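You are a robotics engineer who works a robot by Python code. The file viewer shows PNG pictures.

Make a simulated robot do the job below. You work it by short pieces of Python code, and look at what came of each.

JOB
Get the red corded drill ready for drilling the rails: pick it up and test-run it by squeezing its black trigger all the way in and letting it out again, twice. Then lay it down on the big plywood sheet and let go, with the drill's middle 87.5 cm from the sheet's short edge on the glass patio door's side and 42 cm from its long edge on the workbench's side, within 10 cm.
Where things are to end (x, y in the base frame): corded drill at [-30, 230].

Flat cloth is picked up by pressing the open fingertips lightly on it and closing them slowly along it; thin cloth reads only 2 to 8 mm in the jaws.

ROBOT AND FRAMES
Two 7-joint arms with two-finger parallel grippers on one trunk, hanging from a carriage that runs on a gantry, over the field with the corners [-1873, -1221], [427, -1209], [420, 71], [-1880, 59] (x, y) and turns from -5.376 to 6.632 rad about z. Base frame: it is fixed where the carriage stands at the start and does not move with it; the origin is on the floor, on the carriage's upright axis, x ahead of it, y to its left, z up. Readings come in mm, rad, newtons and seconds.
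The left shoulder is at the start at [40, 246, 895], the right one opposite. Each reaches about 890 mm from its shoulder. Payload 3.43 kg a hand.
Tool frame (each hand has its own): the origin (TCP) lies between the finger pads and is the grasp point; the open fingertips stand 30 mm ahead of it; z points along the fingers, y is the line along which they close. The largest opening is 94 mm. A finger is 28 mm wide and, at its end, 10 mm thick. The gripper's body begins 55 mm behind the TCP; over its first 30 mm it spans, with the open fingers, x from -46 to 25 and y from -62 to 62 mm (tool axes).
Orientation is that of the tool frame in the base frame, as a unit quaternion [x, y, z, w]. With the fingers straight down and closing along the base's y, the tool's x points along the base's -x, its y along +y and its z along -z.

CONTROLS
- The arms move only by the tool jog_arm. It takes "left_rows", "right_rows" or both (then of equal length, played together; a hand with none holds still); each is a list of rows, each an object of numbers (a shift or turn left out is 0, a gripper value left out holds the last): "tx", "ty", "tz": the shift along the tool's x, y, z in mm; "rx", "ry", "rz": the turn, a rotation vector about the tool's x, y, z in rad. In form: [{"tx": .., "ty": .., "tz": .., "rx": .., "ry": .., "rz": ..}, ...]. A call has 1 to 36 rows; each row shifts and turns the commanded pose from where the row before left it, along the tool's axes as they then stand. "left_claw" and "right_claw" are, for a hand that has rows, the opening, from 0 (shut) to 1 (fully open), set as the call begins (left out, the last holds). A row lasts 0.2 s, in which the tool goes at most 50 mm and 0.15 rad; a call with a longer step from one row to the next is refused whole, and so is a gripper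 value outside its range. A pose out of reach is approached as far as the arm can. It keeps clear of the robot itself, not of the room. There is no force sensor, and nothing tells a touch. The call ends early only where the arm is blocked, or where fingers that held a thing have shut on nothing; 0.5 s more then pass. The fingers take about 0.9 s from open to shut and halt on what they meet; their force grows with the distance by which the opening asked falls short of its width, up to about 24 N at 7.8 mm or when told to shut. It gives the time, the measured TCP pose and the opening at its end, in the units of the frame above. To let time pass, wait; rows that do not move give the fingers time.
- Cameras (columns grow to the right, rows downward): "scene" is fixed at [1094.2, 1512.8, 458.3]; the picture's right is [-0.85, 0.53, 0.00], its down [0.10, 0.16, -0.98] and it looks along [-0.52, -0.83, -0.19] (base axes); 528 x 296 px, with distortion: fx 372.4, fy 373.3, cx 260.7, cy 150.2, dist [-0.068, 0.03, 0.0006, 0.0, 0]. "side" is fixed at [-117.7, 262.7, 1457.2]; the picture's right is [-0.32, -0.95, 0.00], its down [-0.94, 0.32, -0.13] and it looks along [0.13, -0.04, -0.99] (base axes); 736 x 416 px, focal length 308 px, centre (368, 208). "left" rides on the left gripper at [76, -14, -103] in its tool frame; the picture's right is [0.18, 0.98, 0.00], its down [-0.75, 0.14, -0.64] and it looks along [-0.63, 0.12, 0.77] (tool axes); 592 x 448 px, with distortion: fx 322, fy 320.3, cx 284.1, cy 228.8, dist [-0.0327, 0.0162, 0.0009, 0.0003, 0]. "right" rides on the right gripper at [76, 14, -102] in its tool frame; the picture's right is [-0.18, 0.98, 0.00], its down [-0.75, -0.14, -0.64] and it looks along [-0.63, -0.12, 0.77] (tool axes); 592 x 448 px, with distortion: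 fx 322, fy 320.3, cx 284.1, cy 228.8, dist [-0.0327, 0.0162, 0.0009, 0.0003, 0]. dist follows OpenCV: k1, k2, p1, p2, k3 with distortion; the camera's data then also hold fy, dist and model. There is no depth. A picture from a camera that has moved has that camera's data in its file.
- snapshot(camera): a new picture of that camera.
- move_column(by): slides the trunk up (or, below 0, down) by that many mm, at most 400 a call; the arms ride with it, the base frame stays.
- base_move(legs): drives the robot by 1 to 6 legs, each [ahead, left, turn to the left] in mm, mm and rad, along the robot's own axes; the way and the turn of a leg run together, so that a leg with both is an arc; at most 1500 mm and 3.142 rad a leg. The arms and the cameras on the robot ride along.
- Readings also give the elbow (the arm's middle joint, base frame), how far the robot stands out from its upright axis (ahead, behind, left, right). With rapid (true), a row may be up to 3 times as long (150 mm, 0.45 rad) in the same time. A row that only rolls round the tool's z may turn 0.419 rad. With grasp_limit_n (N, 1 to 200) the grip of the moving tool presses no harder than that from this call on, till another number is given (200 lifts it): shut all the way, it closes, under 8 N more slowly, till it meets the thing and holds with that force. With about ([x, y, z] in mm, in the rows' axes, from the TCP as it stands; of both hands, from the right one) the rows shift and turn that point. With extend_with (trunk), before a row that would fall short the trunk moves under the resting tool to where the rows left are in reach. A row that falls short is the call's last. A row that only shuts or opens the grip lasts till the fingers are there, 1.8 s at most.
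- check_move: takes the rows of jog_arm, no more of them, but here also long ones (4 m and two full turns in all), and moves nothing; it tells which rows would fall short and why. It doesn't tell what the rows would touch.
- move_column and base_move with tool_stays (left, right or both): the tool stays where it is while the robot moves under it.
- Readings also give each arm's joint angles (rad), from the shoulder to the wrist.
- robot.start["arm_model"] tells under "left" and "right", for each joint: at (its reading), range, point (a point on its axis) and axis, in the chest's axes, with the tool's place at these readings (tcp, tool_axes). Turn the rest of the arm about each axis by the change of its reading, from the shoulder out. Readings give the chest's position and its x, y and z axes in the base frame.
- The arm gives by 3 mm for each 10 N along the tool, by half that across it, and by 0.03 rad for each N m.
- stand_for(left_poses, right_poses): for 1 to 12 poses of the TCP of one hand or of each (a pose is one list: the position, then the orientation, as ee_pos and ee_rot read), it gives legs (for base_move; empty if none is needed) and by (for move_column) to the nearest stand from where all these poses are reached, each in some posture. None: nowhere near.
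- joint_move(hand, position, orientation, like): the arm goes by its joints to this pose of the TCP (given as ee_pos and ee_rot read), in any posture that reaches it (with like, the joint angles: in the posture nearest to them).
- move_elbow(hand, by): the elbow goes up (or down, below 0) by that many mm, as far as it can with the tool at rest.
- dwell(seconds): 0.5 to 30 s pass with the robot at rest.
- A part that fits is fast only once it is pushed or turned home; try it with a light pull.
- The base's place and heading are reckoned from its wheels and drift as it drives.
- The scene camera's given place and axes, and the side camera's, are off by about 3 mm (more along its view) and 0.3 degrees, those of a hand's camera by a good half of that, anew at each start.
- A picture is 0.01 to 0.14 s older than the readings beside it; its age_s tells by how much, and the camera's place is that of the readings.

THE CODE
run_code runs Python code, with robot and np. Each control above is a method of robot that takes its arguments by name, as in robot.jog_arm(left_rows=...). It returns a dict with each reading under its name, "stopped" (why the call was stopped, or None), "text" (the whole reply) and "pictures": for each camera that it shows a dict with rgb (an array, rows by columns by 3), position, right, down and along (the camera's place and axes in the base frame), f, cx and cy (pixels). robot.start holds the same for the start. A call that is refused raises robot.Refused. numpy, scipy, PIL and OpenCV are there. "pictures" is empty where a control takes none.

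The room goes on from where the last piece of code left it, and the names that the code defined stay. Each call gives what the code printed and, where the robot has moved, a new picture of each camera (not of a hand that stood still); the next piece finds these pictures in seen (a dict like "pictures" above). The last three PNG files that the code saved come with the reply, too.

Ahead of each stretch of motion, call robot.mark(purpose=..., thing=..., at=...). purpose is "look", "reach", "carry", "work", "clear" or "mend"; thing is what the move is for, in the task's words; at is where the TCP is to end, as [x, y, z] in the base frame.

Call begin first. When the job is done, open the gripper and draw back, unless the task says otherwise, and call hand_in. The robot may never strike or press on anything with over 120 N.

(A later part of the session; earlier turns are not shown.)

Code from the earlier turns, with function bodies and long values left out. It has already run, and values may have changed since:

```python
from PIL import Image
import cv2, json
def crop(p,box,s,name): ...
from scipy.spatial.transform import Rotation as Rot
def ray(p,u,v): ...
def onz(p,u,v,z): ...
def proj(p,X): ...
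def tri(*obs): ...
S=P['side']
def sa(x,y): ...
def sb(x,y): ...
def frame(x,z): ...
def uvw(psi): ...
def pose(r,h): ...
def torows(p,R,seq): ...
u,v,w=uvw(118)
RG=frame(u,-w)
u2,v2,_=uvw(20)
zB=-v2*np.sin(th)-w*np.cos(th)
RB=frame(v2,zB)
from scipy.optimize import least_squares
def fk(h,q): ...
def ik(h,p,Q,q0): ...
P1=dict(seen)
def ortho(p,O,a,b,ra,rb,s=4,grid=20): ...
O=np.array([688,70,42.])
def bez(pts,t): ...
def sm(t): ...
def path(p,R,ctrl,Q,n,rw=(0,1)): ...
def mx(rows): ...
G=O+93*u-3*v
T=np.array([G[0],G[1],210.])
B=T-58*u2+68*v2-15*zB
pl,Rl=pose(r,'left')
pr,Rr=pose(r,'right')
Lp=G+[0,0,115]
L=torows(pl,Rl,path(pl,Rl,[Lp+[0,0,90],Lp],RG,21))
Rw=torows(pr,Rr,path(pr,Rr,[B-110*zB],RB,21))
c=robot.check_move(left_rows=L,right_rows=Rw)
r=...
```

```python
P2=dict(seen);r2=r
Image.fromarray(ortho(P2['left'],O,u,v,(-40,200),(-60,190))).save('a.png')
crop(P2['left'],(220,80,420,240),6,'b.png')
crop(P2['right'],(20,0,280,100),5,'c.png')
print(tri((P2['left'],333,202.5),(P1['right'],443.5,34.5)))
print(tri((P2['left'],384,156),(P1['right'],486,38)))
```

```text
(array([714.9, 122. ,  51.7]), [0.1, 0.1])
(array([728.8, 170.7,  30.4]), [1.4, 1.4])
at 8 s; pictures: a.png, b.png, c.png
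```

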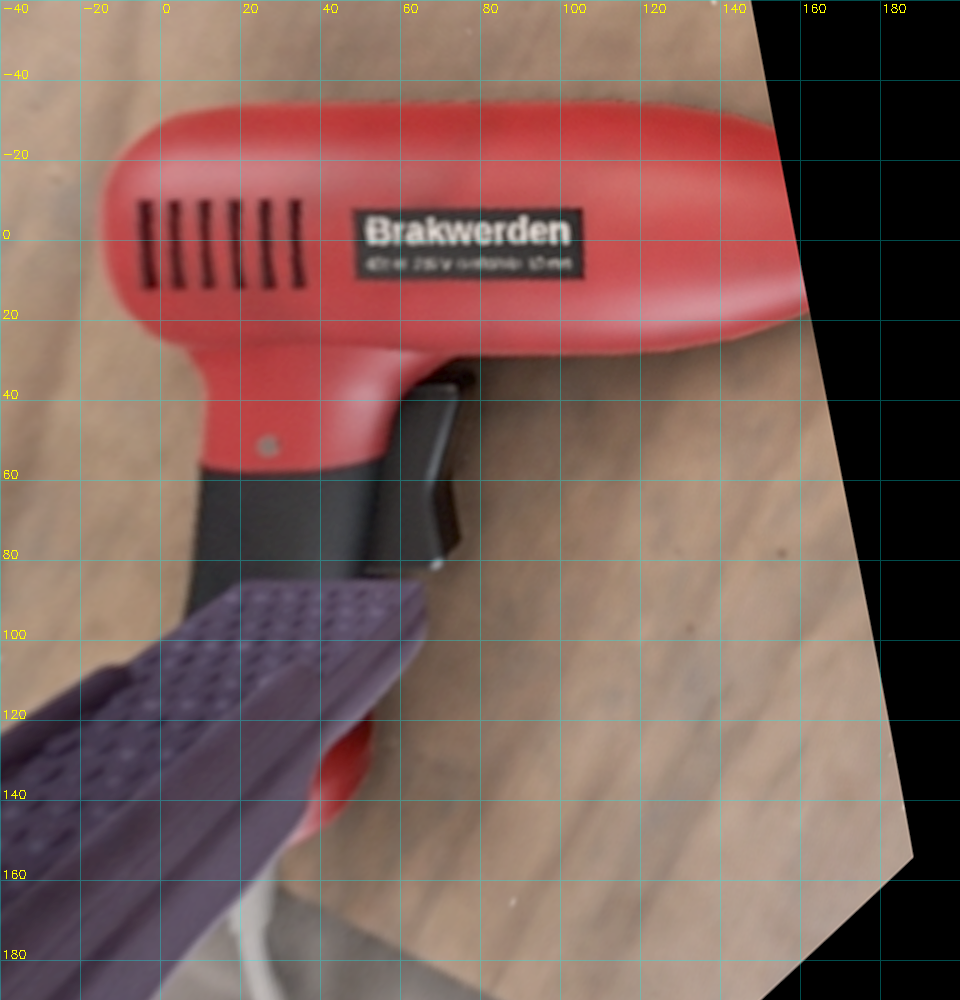

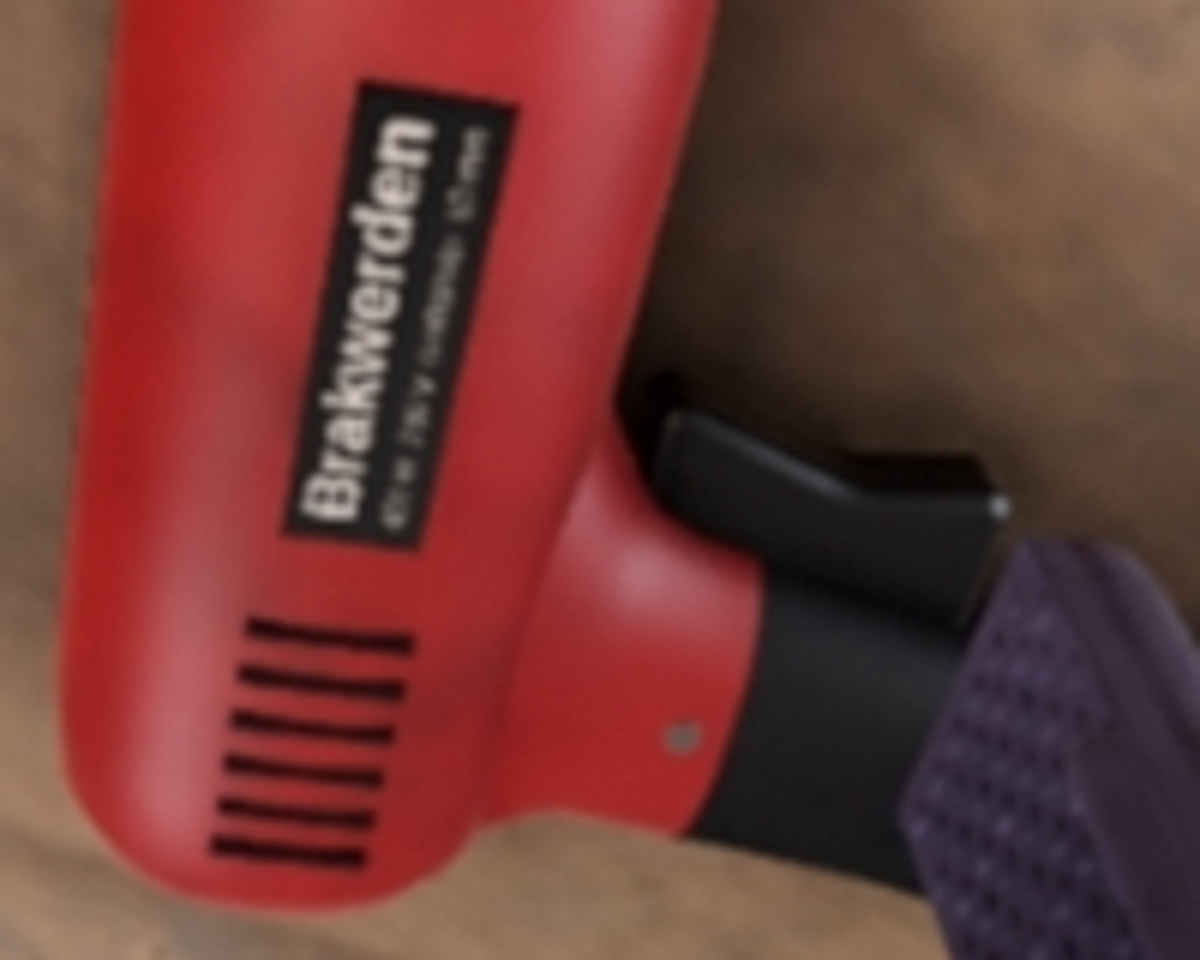

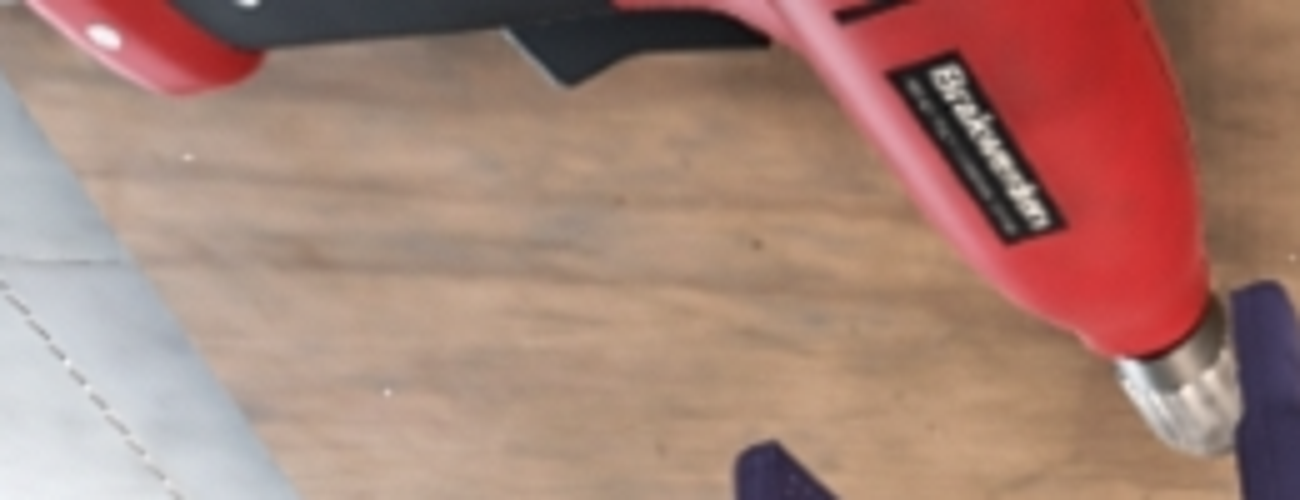

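```python
def cr(x0,y0,s): return lambda x,y:(x0+(x+.5)/s-.5,y0+(y+.5)/s-.5)
lb=cr(220,80,6);rc=cr(20,0,5);r1c=cr(360,0,6)
D=np.stack([u,v,w])
feat={}
for n,obs in dict(
 lab_ft=[(P2['left'],*lb(360,80)),(P2['right'],*rc(1068,226))],
 lab_fb=[(P2['left'],*lb(520,106)),(P2['right'],*rc(1007,246))],
 lab_rt=[(P2['left'],*lb(282,533)),(P2['right'],*rc(957,50))],
 lab_rb=[(P2['left'],*lb(417,550)),(P2['right'],*rc(886,73))],
 trigtip=[(P2['left'],*lb(1003,503)),(P2['right'],*rc(570,85)),(P1['right'],*r1c(759,232))],
 trigmid=[(P2['left'],*lb(862,502)),(P2['right'],*rc(632,54)),(P1['right'],*r1c(715,135))],
 trigtop=[(P2['left'],*lb(675,410)),(P2['right'],*rc(772,45))],
 screw0=[(P2['left'],*lb(682,737)),(P1['right'],*r1c(504,210))],
 screw1=[(P1['right'],*r1c(566,595)),(P1['left'],13,28),(P2['right'],*rc(246,-2))],
 screw2=[(P1['right'],*r1c(605,736)),(P1['left'],34,65),(P2['right'],*rc(105,37))],
 speck=[(P2['right'],*rc(387,392)),(P2['left'],*proj(P2['left'],O+88*u+165.5*v)[0])],
 knot=[(P2['right'],*rc(757,244)),(P2['left'],*proj(P2['left'],O+155.5*u+78*v)[0])],
 ).items():
    X,e=tri(*obs);feat[n]=X;print(n,X,D@(X-O),e)
```

```text
lab_ft [626.3 166.6  71.7] [114.2  -9.1  29.7] [0.2, 0.2]
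lab_fb [639.4 174.   71.1] [114.6   5.9  29.1] [0.3, 0.3]
lab_rt [649.3 123.4  72.5] [65.3 -9.1 30.5] [0.0, 0.0]
lab_rb [662.4 130.6  71.5] [65.5  5.9 29.5] [0.1, 0.1]
trigtip [727.2 168.4  40.3] [68.5 80.8 -1.7] [1.2, 1.6, 1.8]
trigmid [712.4 157.8  42.1] [66.1 62.7  0.1] [0.8, 1.0, 1.4]
trigtop [684.5 153.1  43.9] [75.  36.   1.9] [0.4, 0.4]
screw0 [715.  122.1  51.6] [33.3 48.3  9.6] [0.1, 0.1]
screw1 [776.7 141.5  51.3] [ 21.5 111.9   9.3] [1.7, 1.6, 2.1]
screw2 [804.  151.4  52.3] [ 17.4 140.6  10.3] [1.7, 2.3, 2.1]
speck [775.4 225.3  68.1] [ 96.1 150.1  26.1] [5.0, 5.0]
knot [697.7 248.7   8.9] [153.3  92.4 -33.1] [0.1, 0.1]
at 8 s; pictures: none, as the robot has not moved
```

```python
G=O+94*u-3*v;G[2]=43.5
pl,Rl=pose(r,'left')
L=torows(pl,Rl,path(pl,Rl,[G],RG,9))
c=robot.check_move(left_rows=L);print(c['text'])
if 'every row' in c['text']:
    robot.mark(purpose='reach',thing='red corded drill',at=G.tolist())
    r=robot.jog_arm(left_rows=L);print(r['stopped'],r['left_ee_pos'],D@(np.array(r['left_ee_pos'])-O))
    if r['stopped'] is None and np.linalg.norm(np.array(r['left_ee_pos'])-G)<4:
        r=robot.jog_arm(left_rows=[{}],left_claw=0);print(r['text'])
```

```text
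every row is in reach
None [640.8, 149.5, 42.7] [92.4 -4.4  0.7]
time: 11.0
left_ee_pos: [641.2, 149.9, 42.7]
left_ee_rot: [0.517, 0.856, -0.004, -0.001]
left_opening: 66.2
left_joint angles: [0.117, 0.103, -0.62, 0.473, -0.183, -0.504, -0.386]
left_elbow: [499.6, 208.3, 561.5]
right_ee_pos: [634.7, -7.7, 303.8]
right_ee_rot: [0.77, -0.539, -0.279, -0.195]
right_opening: 94.1
right_joint angles: [-0.003, 0.148, -0.576, 1.433, -1.182, -0.689, -0.243]
right_elbow: [458.9, -338.6, 557.0]
left joints allow a turn about the tool's z of: [4.538, -2.967]
trunk travel left (down, up): [-48.0, 733.0]
robot x, y, heading: [395.5, -60.4, 0.0]
stands out: [345.0, 94.0, 338.0, 355.0]
chest position: [395.0, -56.4, 895.4]
chest axes: [[1.0, -0.0016, 0.0], [0.0016, 1.0, 0.0], [0.0, 0.0, 1.0]]
at 11 s; pictures: scene, left, side
```

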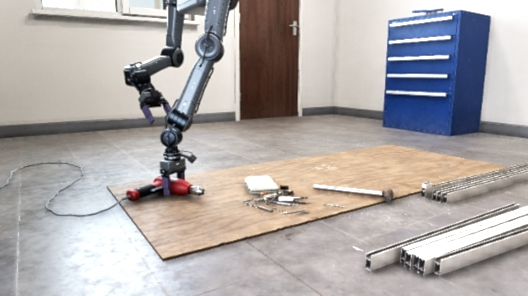

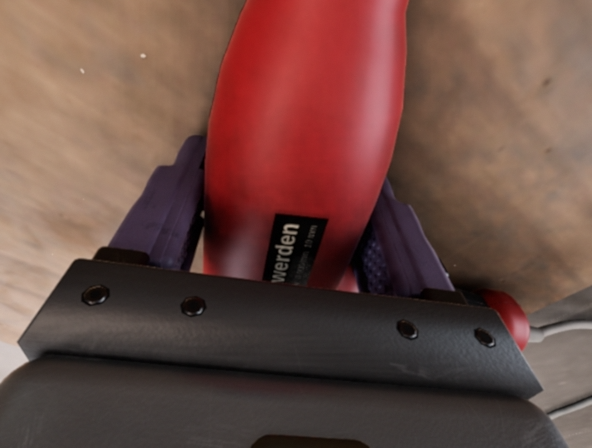

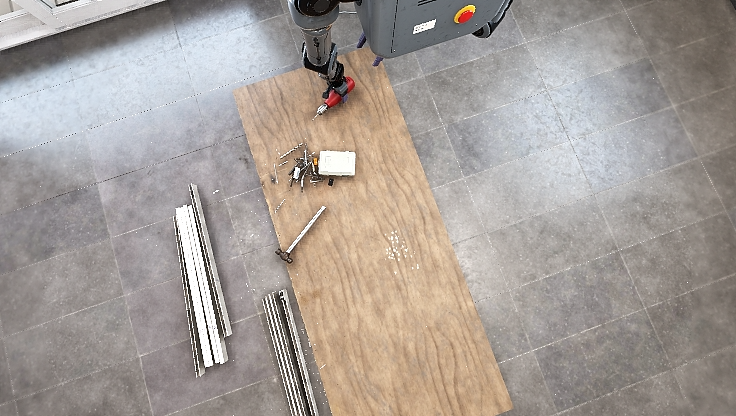

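```python
P3=dict(seen);r3=r
def cropg(p,box,s,name,g=.55):
    im=Image.fromarray((255*(p['rgb']/255.)**g).astype(np.uint8)).crop(box)
    im.resize((im.width*s,im.height*s),Image.BICUBIC).save(name)
cropg(P3['left'],(140,110,480,320),4,'a.png')
print(proj(P3['left'],[feat['lab_ft'],feat['lab_fb'],feat['trigtop'],feat['trigtip']]))
sr=robot.snapshot(camera='right')['pictures']['right']
cropg(sr,(60,0,320,130),5,'b.png')
cropg(P3['scene'],(100,140,230,220),8,'c.png',.8)
```

```text
[[270.7 211.4]
 [321.7 216.7]
 [359.4 257.9]
 [441.6 274. ]]
at 11 s; pictures: a.png, b.png, c.png
```

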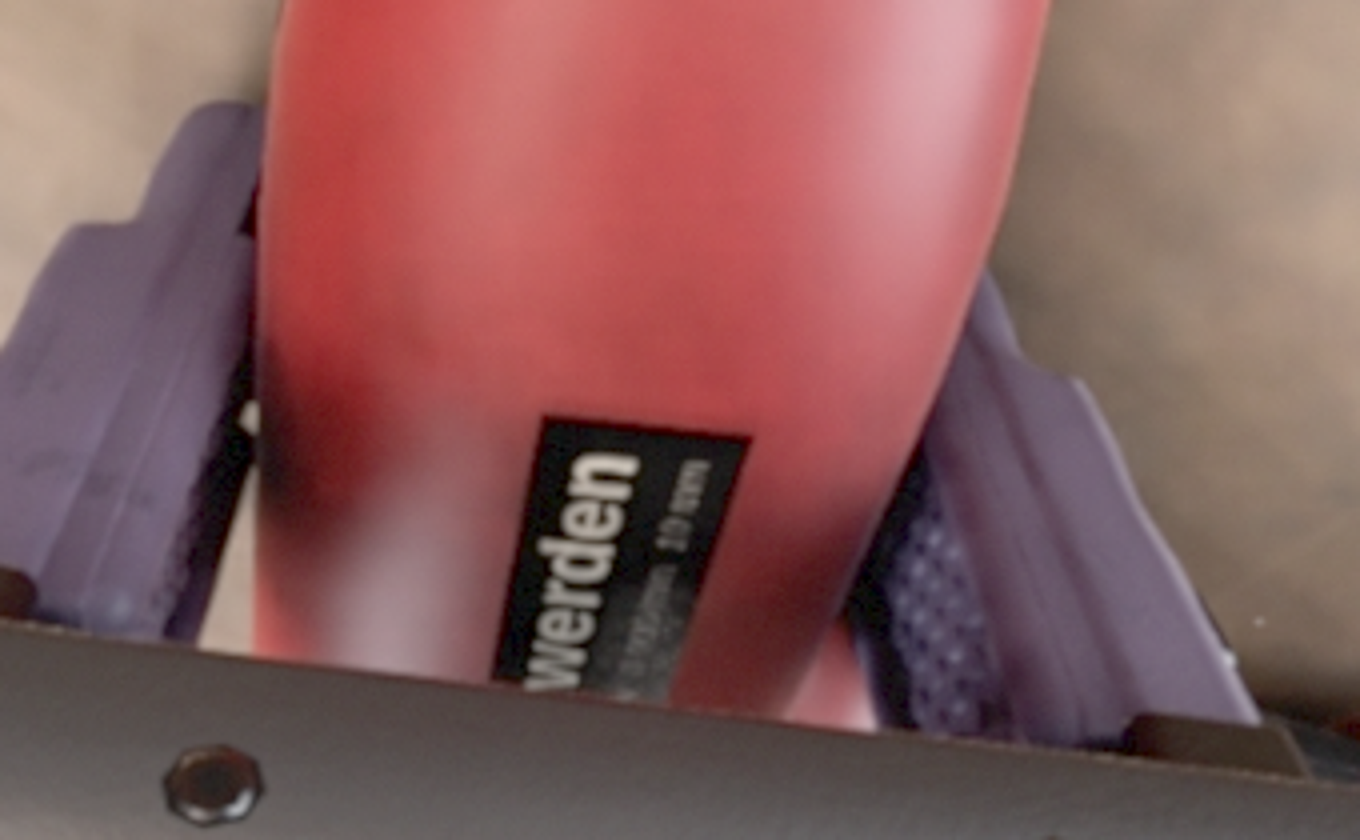

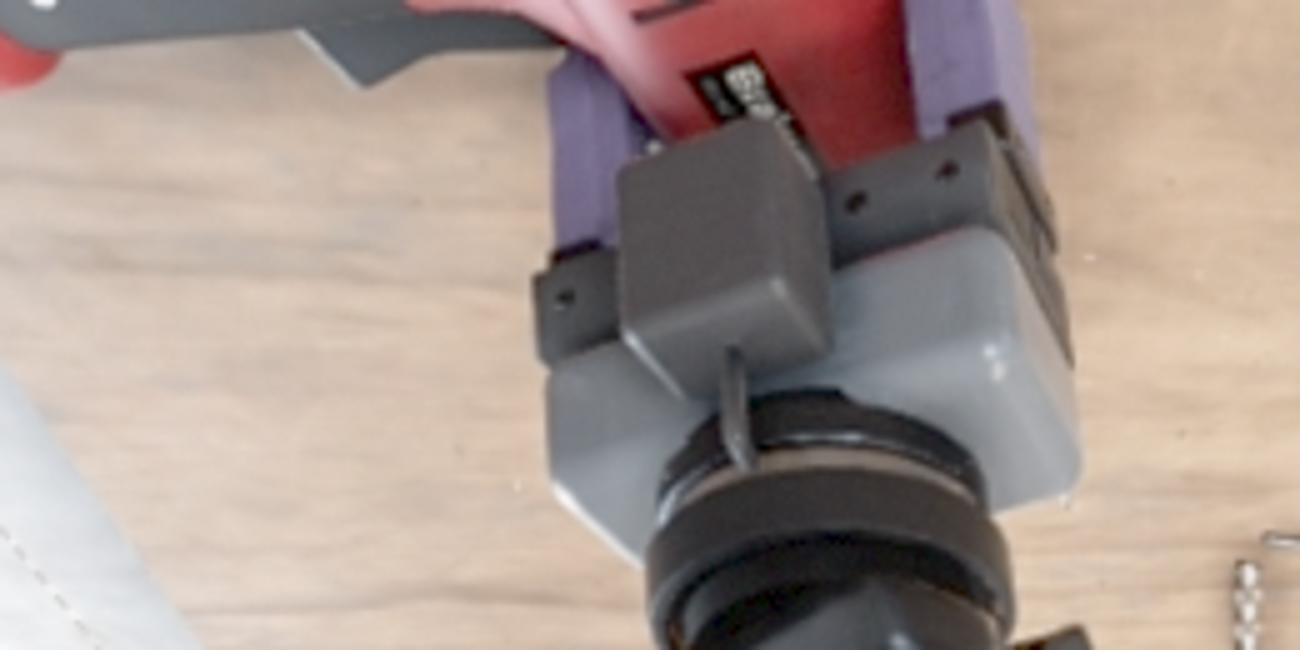

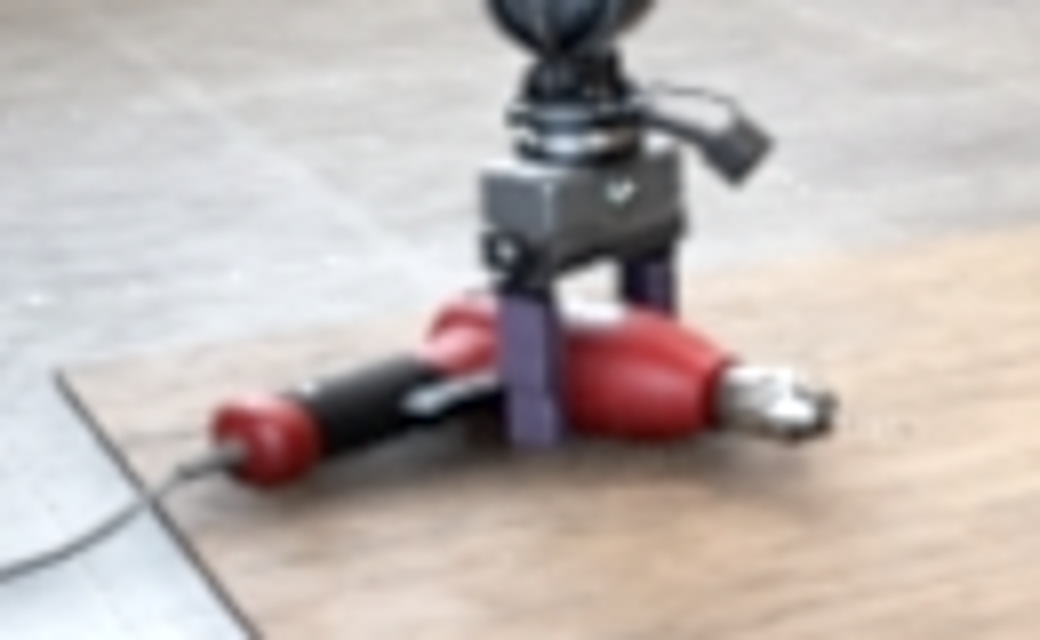

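```python
pl,Rl=pose(r,'left')
robot.mark(purpose='carry',thing='red corded drill',at=T.tolist())
L=torows(pl,Rl,path(pl,Rl,[pl+[0,0,50]],Rl,6))
r=robot.jog_arm(left_rows=L);print(r['text'])
cropg(r['pictures']['scene'],(100,130,230,220),8,'c.png',.8)
```

```text
time: 13.0
left_ee_pos: [640.3, 149.8, 94.1]
left_ee_rot: [0.517, 0.856, -0.007, -0.002]
left_opening: 66.3
left_joint angles: [-0.07, 0.257, -0.579, 0.979, -0.262, -0.763, -0.298]
left_elbow: [440.0, 259.9, 564.1]
right_ee_pos: [634.2, -8.7, 303.9]
right_ee_rot: [0.77, -0.539, -0.279, -0.195]
right_opening: 94.1
right_joint angles: [-0.003, 0.148, -0.576, 1.435, -1.182, -0.689, -0.243]
right_elbow: [458.9, -338.6, 557.0]
left joints allow a turn about the tool's z of: [4.538, -2.094]
trunk travel left (down, up): [-48.0, 733.0]
robot x, y, heading: [395.5, -60.4, 0.0]
stands out: [344.0, 94.0, 393.0, 356.0]
chest position: [394.5, -57.2, 895.2]
chest axes: [[1.0, -0.0016, -0.0005], [0.0016, 1.0, -0.0004], [0.0005, 0.0004, 1.0]]
Traceback (most recent call last):
  File "code12", line 6, in <module>
    cropg(r['pictures']['scene'],(100,130,230,220),8,'c.png',.8)
          ~~~~~~~~~~~~~^^^^^^^^^
KeyError: 'scene'
at 13 s; pictures: scene, left, side
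```

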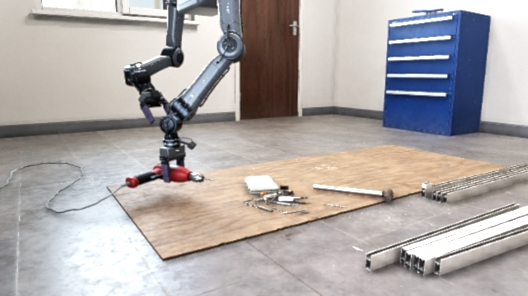

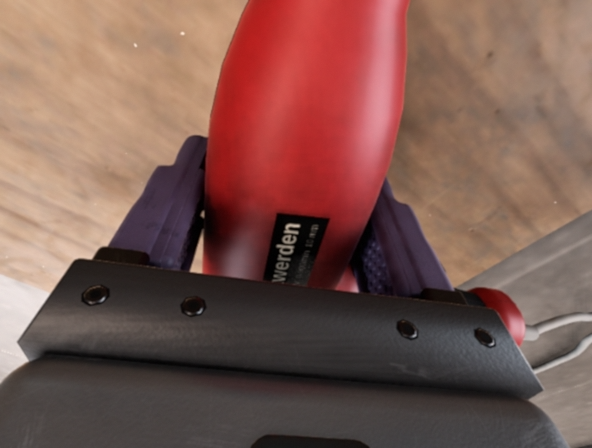

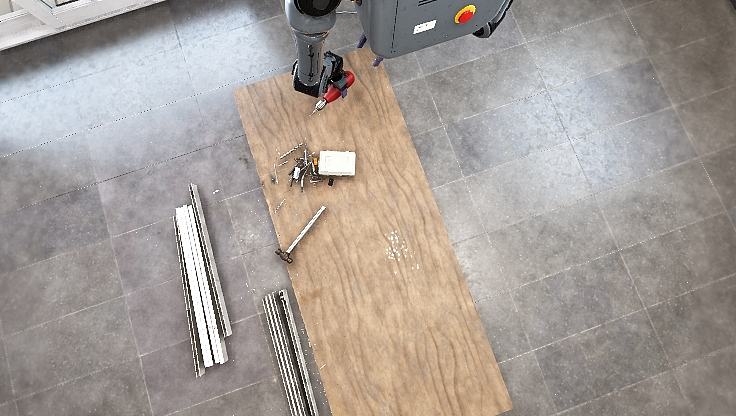

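```python
u3,v3,_=uvw(29)
T=np.array([623,154,214.])
pl,Rl=pose(r,'left')
RT=Rot.from_rotvec([0,0,np.radians(29-118)])*Rl
L=torows(pl,Rl,path(pl,Rl,[T],RT,20));print(mx(L))
c=robot.check_move(left_rows=L);print(c['text'])
if 'every row' in c['text']:
    robot.mark(purpose='carry',thing='red corded drill',at=T.tolist())
    r=robot.jog_arm(left_rows=L);print(r['text'])
    sr=robot.snapshot(camera='right')['pictures']['right']
    cropg(sr,(0,0,592,448),2,'b.png',.7)
```

```text
(np.float64(9.060779246772862), np.float64(0.11611239181205309))
every row is in reach
time: 17.6
left_ee_pos: [621.4, 154.9, 214.1]
left_ee_rot: [0.969, 0.248, 0.003, -0.008]
left_opening: 66.3
left_joint angles: [0.07, 0.688, -1.035, 1.588, -0.654, -0.913, -0.969]
left_elbow: [474.6, 384.9, 617.7]
right_ee_pos: [634.4, -8.3, 303.9]
right_ee_rot: [0.77, -0.539, -0.279, -0.195]
right_opening: 94.1
right_joint angles: [-0.003, 0.148, -0.576, 1.433, -1.182, -0.689, -0.243]
right_elbow: [458.9, -338.6, 557.0]
left joints allow a turn about the tool's z of: [2.967, -4.014]
trunk travel left (down, up): [-48.0, 733.0]
robot x, y, heading: [395.5, -60.4, 0.0]
stands out: [344.0, 94.0, 523.0, 356.0]
chest position: [394.7, -56.9, 895.2]
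chest axes: [[1.0, -0.0016, -0.0004], [0.0016, 1.0, -0.0002], [0.0004, 0.0002, 1.0]]
at 18 s; pictures: scene, left, side, b.png
```

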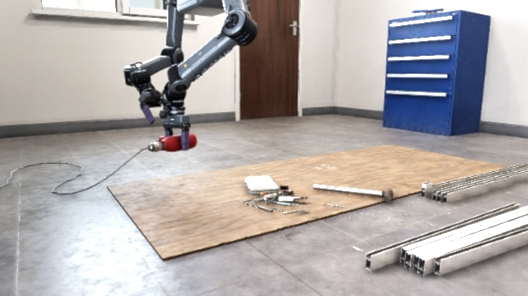

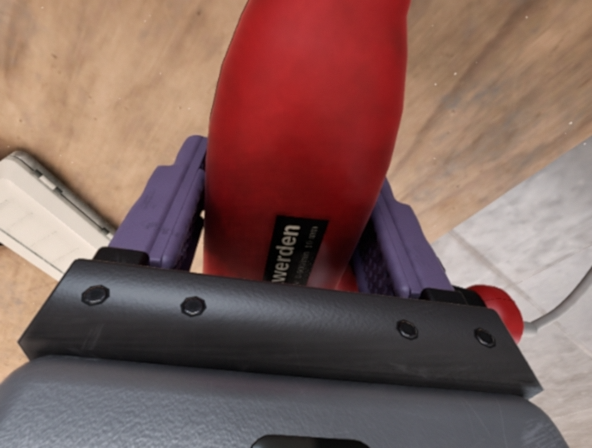

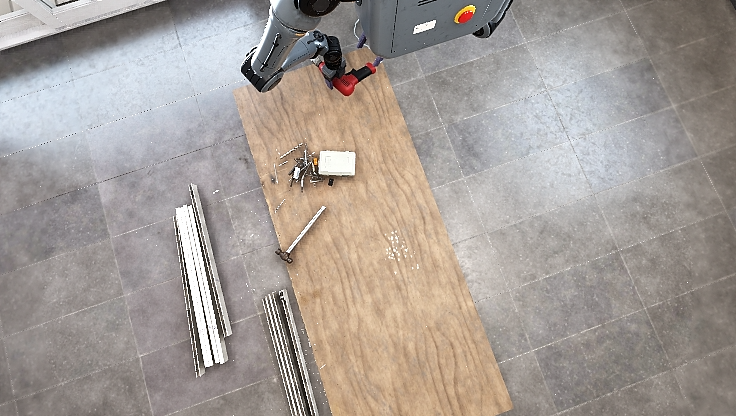

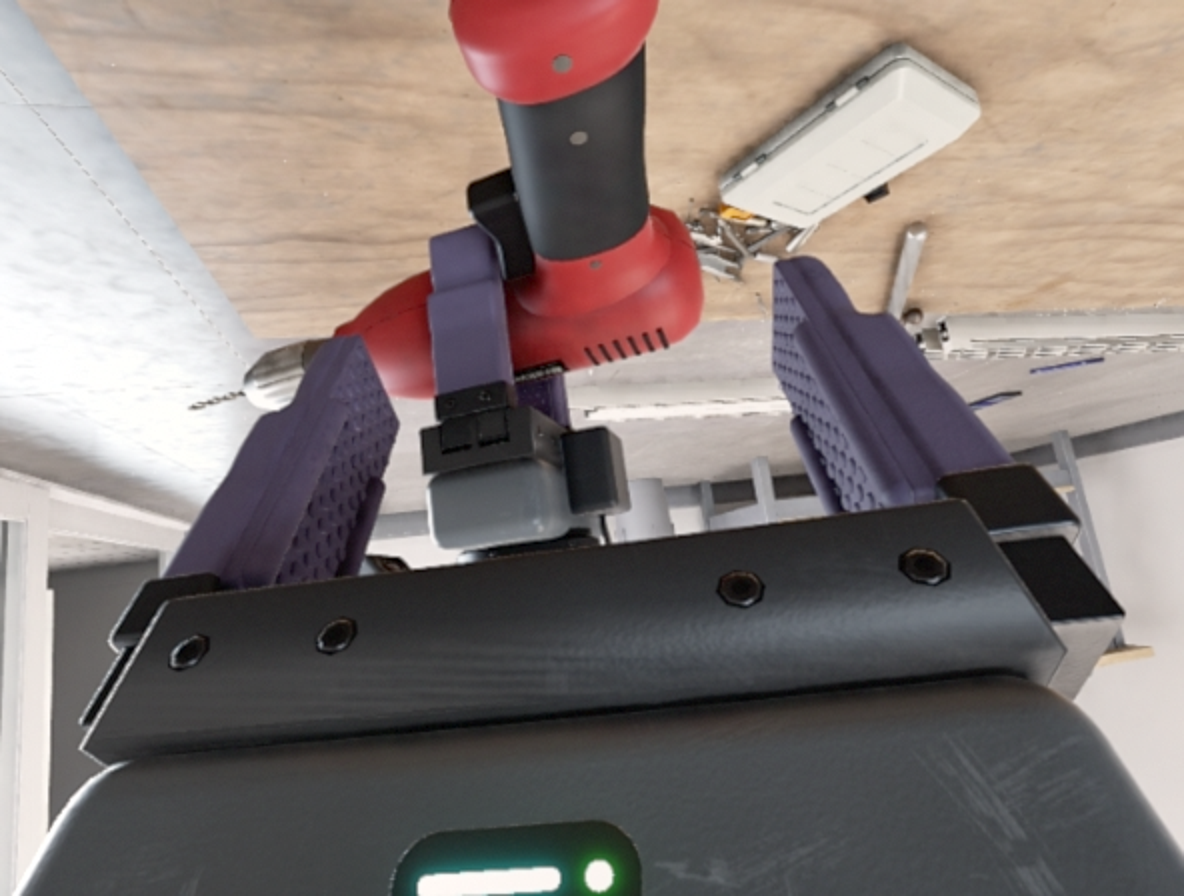

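```python
P4=dict(seen);P4['right']=sr;r4=r
cropg(sr,(200,0,370,200),6,'a.png',.5)
cropg(P4['left'],(250,190,350,290),8,'b.png',.6)
p3,R3=pose(r3,'left');p4,R4=pose(r4,'left')
rig=lambda X:p4+(R4*R3.inv()).apply(np.array(X)-p3)
feat['bit']=O+283*u-3*v+[0,0,-1.5]
for n in feat: print(n,proj(sr,rig(feat[n])),proj(P4['left'],rig(feat[n])))
```

```text
lab_ft [[237.2 199. ]] [[282.  211.3]]
lab_fb [[229.7 194.6]] [[332.7 216.8]]
lab_rt [[285.5 189. ]] [[259.2 312.8]]
lab_rb [[280.3 183.5]] [[297.6 314.9]]
trigtip [[236.7 110.5]] [[447.9 274.5]]
trigmid [[250.6 124.1]] [[412.4 275.9]]
trigtop [[253.6 143.8]] [[366.4 258.2]]
screw0 [[300.4 132.7]] [[364.  327.7]]
screw1 [[292.3  76.6]] [[463.7 350.6]]
screw2 [[284.2  39. ]] [[505.5 360.7]]
speck [[129.4 107.2]] [[674.8 304.2]]
knot [[122.3  97.3]] [[549.8  80.8]]
bit [[ 94.7 202.2]] [[  834424.4 -3440090. ]]
at 18 s; pictures: a.png, b.png
```

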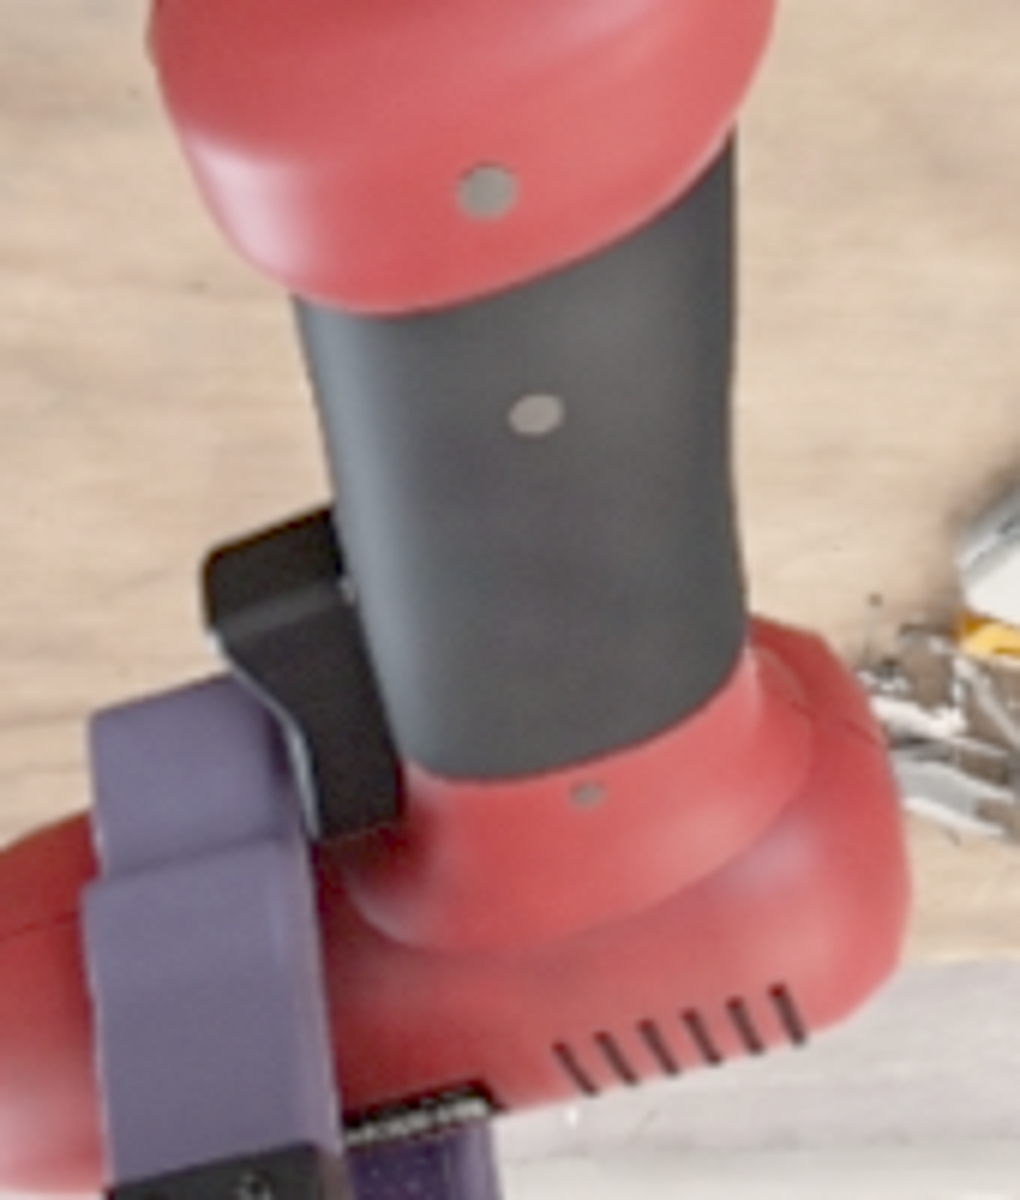

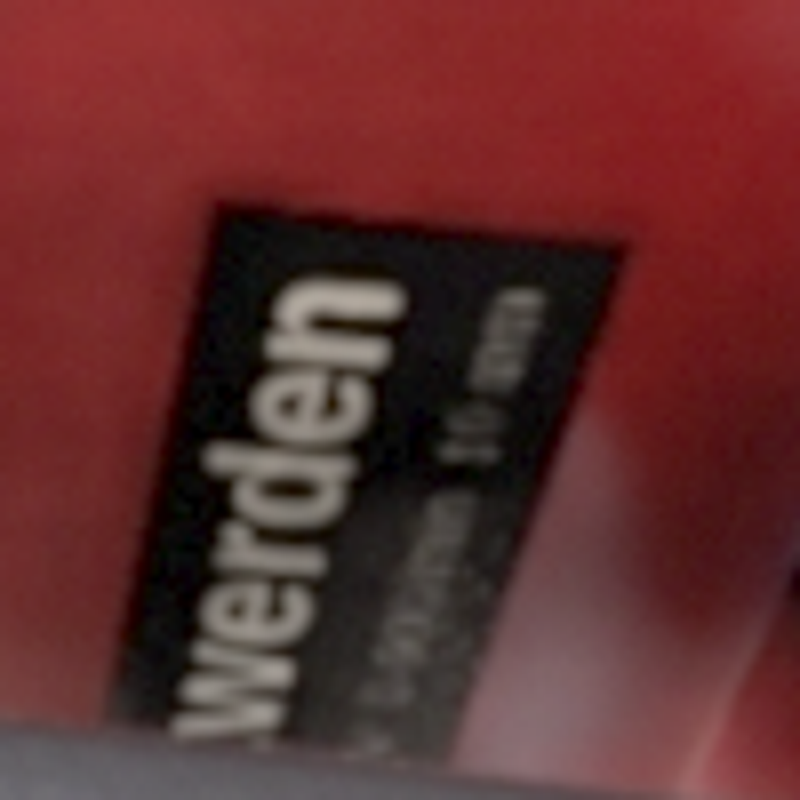

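```python
a6=cr(200,0,6);b8=cr(250,190,8)
obs=[('screw2',sr,a6(486,192)),('screw1',sr,a6(536,415)),('screw0',sr,a6(587,794)),('trigtip',sr,a6(214,640)),('trigtop',sr,a6(316,840)),('lab_rb',sr,a6(480,1084)),('bit',sr,(94,204)),
     ('lab_ft',P4['left'],b8(216,203)),('lab_fb',P4['left'],b8(630,245))]
def mdl(x,X): return p4+x[:3]+Rot.from_rotvec(x[3:]).apply(rig(X)-p4)
def f(x): return np.concatenate([proj(p,mdl(x,feat[n]))[0]-uv for n,p,uv in obs]+[.3*x[:3],30*x[3:]])
s=least_squares(f,np.zeros(6));x4=s.x;print(x4[:3],np.degrees(x4[3:]),s.fun)
pr,Rr=pose(r,'right')
dp=lambda a,b,c:mdl(x4,O+a*u+b*v+c*w)
tl=lambda X:Rr.inv().apply(X-pr)
for n in ['screw0','screw1','screw2','trigtip','trigmid','trigtop']: print(n,mdl(x4,feat[n]),tl(mdl(x4,feat[n])))
O4=dp(0,0,-2);u4=dp(1,0,-2)-O4;v4=dp(0,1,-2-.08)-O4;v4/=np.linalg.norm(v4);w4=np.cross(v4,u4)
print(u4,v4,w4)
def onmid(p,uv):
    o,d=ray(p,*uv);return o+d*((O4-o)@w4)/(d@w4)
for xy in [(736,200),(734,400),(740,540),(748,630),(297,300),(335,500)]:
    X=onmid(sr,a6(*xy));print(xy,np.stack([u4,v4,w4])@(X-O4),tl(X))
print('fingertips',[tl(onz({**sr},0,0,0))*0 for _ in []],proj(sr,[pr+Rr.apply([14,47,30]),pr+Rr.apply([14,-47,30]),pr+Rr.apply([-14,-47,30])])*2)
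print('left tcp',np.stack([u4,v4,w4])@(p4-O4))
```

```text
[-0.9  0.6 -0.9] [ 1.4 -0.8  0.7] [-0.2 -0.7  0.9  1.4  2.4 -3.   0.7  1.5  1.5  2.5  1.6  1.2  3.6  2.1
  2.  -1.1  0.6 -2.  -0.3  0.2 -0.3  0.7 -0.4  0.4]
screw0 [594.7  80.6 218.8] [-20.1   6.8 127.5]
screw1 [616.   19.5 216.8] [30.9  7.7 87.7]
screw2 [626.7  -7.4 217.1] [52.9  6.9 68.9]
trigtip [641.6  70.2 208.2] [  6.5 -33.7 119.1]
trigmid [630.6  84.6 210.3] [ -8.2 -28.3 128.6]
trigtop [625.  112.2 213. ] [-31.2 -32.5 144.4]
[0.9 0.5 0. ] [ 0.5 -0.9 -0.1] [ 0.  -0.1  1. ]
(736, 200) [  0.5 107.7   0. ] [ 42.8  28.5 104.4]
(734, 400) [ 6.  83.5  0. ] [ 22.2  27.2 118.2]
(740, 540) [10. 62.  0.] [  4.1  26.9 130.3]
(748, 630) [12.5 45.6  0. ] [ -9.8  27.3 139.6]
(297, 300) [ 42.1 114.9   0. ] [ 42.3 -13.8 103.7]
(335, 500) [49.5 89.  -0. ] [ 20.1 -16.6 118.6]
fingertips [] [[778.  256. ]
 [362.7 328.5]
 [404.2 423.3]]
left tcp [93.  -3.2  3.3]
at 18 s; pictures: none, as the robot has not moved
```

```python
pr,Rr=pose(r,'right');pr0,Rr0=pr,Rr
Bq=pr+Rr.apply([10,0.5,108])
Rw=torows(pr,Rr,path(pr,Rr,[Bq],Rr,8))
c=robot.check_move(right_rows=Rw);print(c['text'])
if 'every row' in c['text']:
    robot.mark(purpose='reach',thing="drill's black trigger",at=Bq.tolist())
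    r=robot.jog_arm(right_rows=Rw,right_claw=0.9);print(r['text']);print(tl(np.array(r['right_ee_pos'])))
    sr=robot.snapshot(camera='right')['pictures']['right']
    cropg(sr,(100,0,500,300),3,'b.png',.55)
```

```text
every row is in reach
time: 20.1
left_ee_pos: [621.0, 154.6, 213.9]
left_ee_rot: [0.969, 0.248, 0.002, -0.008]
left_opening: 66.1
left_joint angles: [0.07, 0.686, -1.035, 1.587, -0.656, -0.911, -0.967]
left_elbow: [471.2, 383.6, 619.5]
right_ee_pos: [613.0, 49.4, 215.9]
right_ee_rot: [0.77, -0.539, -0.279, -0.195]
right_opening: 85.2
right_joint angles: [0.07, 0.002, -0.724, 0.998, -0.84, -0.552, -0.555]
right_elbow: [482.2, -281.2, 557.7]
right joints allow a turn about the tool's z of: [1.047, -4.014]
trunk travel left (down, up): [-48.0, 733.0]
robot x, y, heading: [395.5, -60.4, 0.0]
stands out: [318.0, 94.0, 523.0, 317.0]
chest position: [394.6, -57.0, 895.2]
chest axes: [[1.0, -0.0016, -0.0004], [0.0016, 1.0, -0.0003], [0.0004, 0.0002, 1.0]]
[  9.1   0.3 107. ]
at 20 s; pictures: scene, right, side, b.png
```

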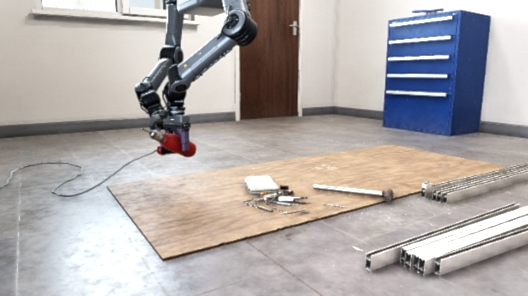

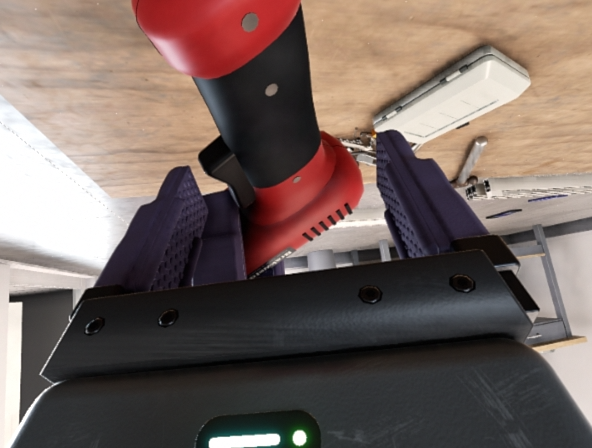

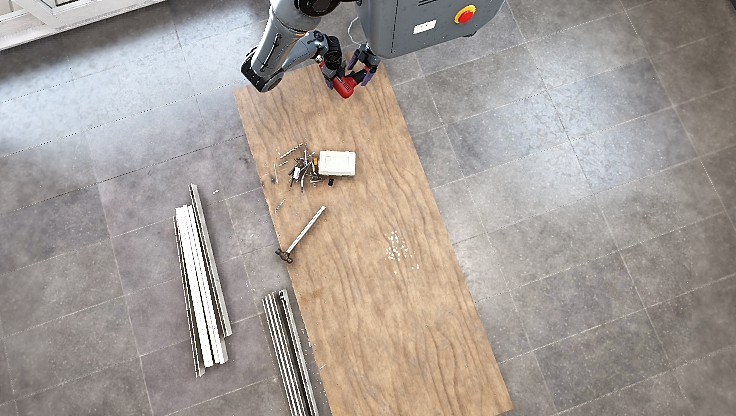

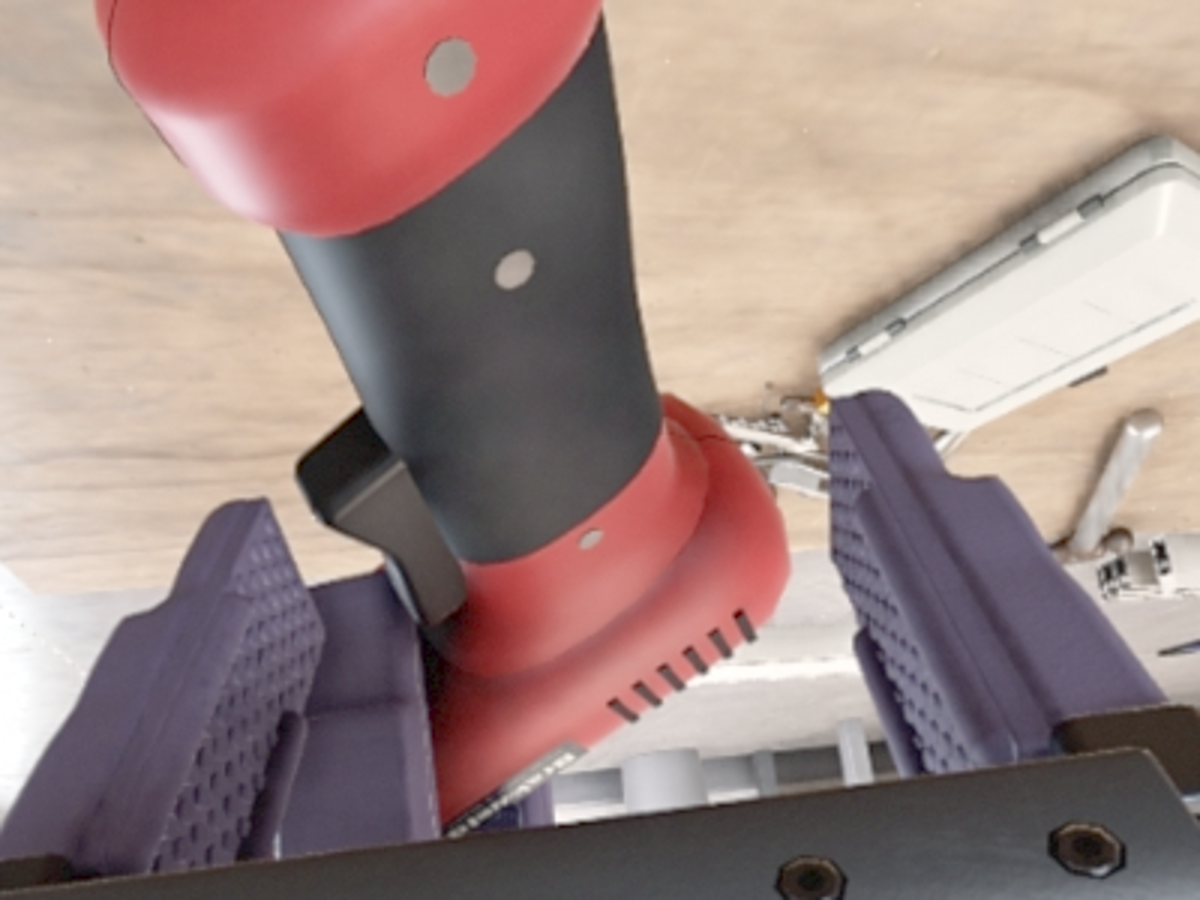

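```python
P5=dict(seen);r5=r;sr5=sr
sl=robot.snapshot(camera='left')['pictures']['left']
q=robot.snapshot(camera='right');sr=q['pictures']['right'];print(q['text'])
cropg(sl,(0,0,592,448),2,'a.png',.6)
cropg(sr,(100,0,500,300),3,'b.png',.55)
cropg(P5['scene'],(110,90,230,170),8,'c.png',.8)
```

```text
taken
at 20 s; pictures: a.png, b.png, c.png
```

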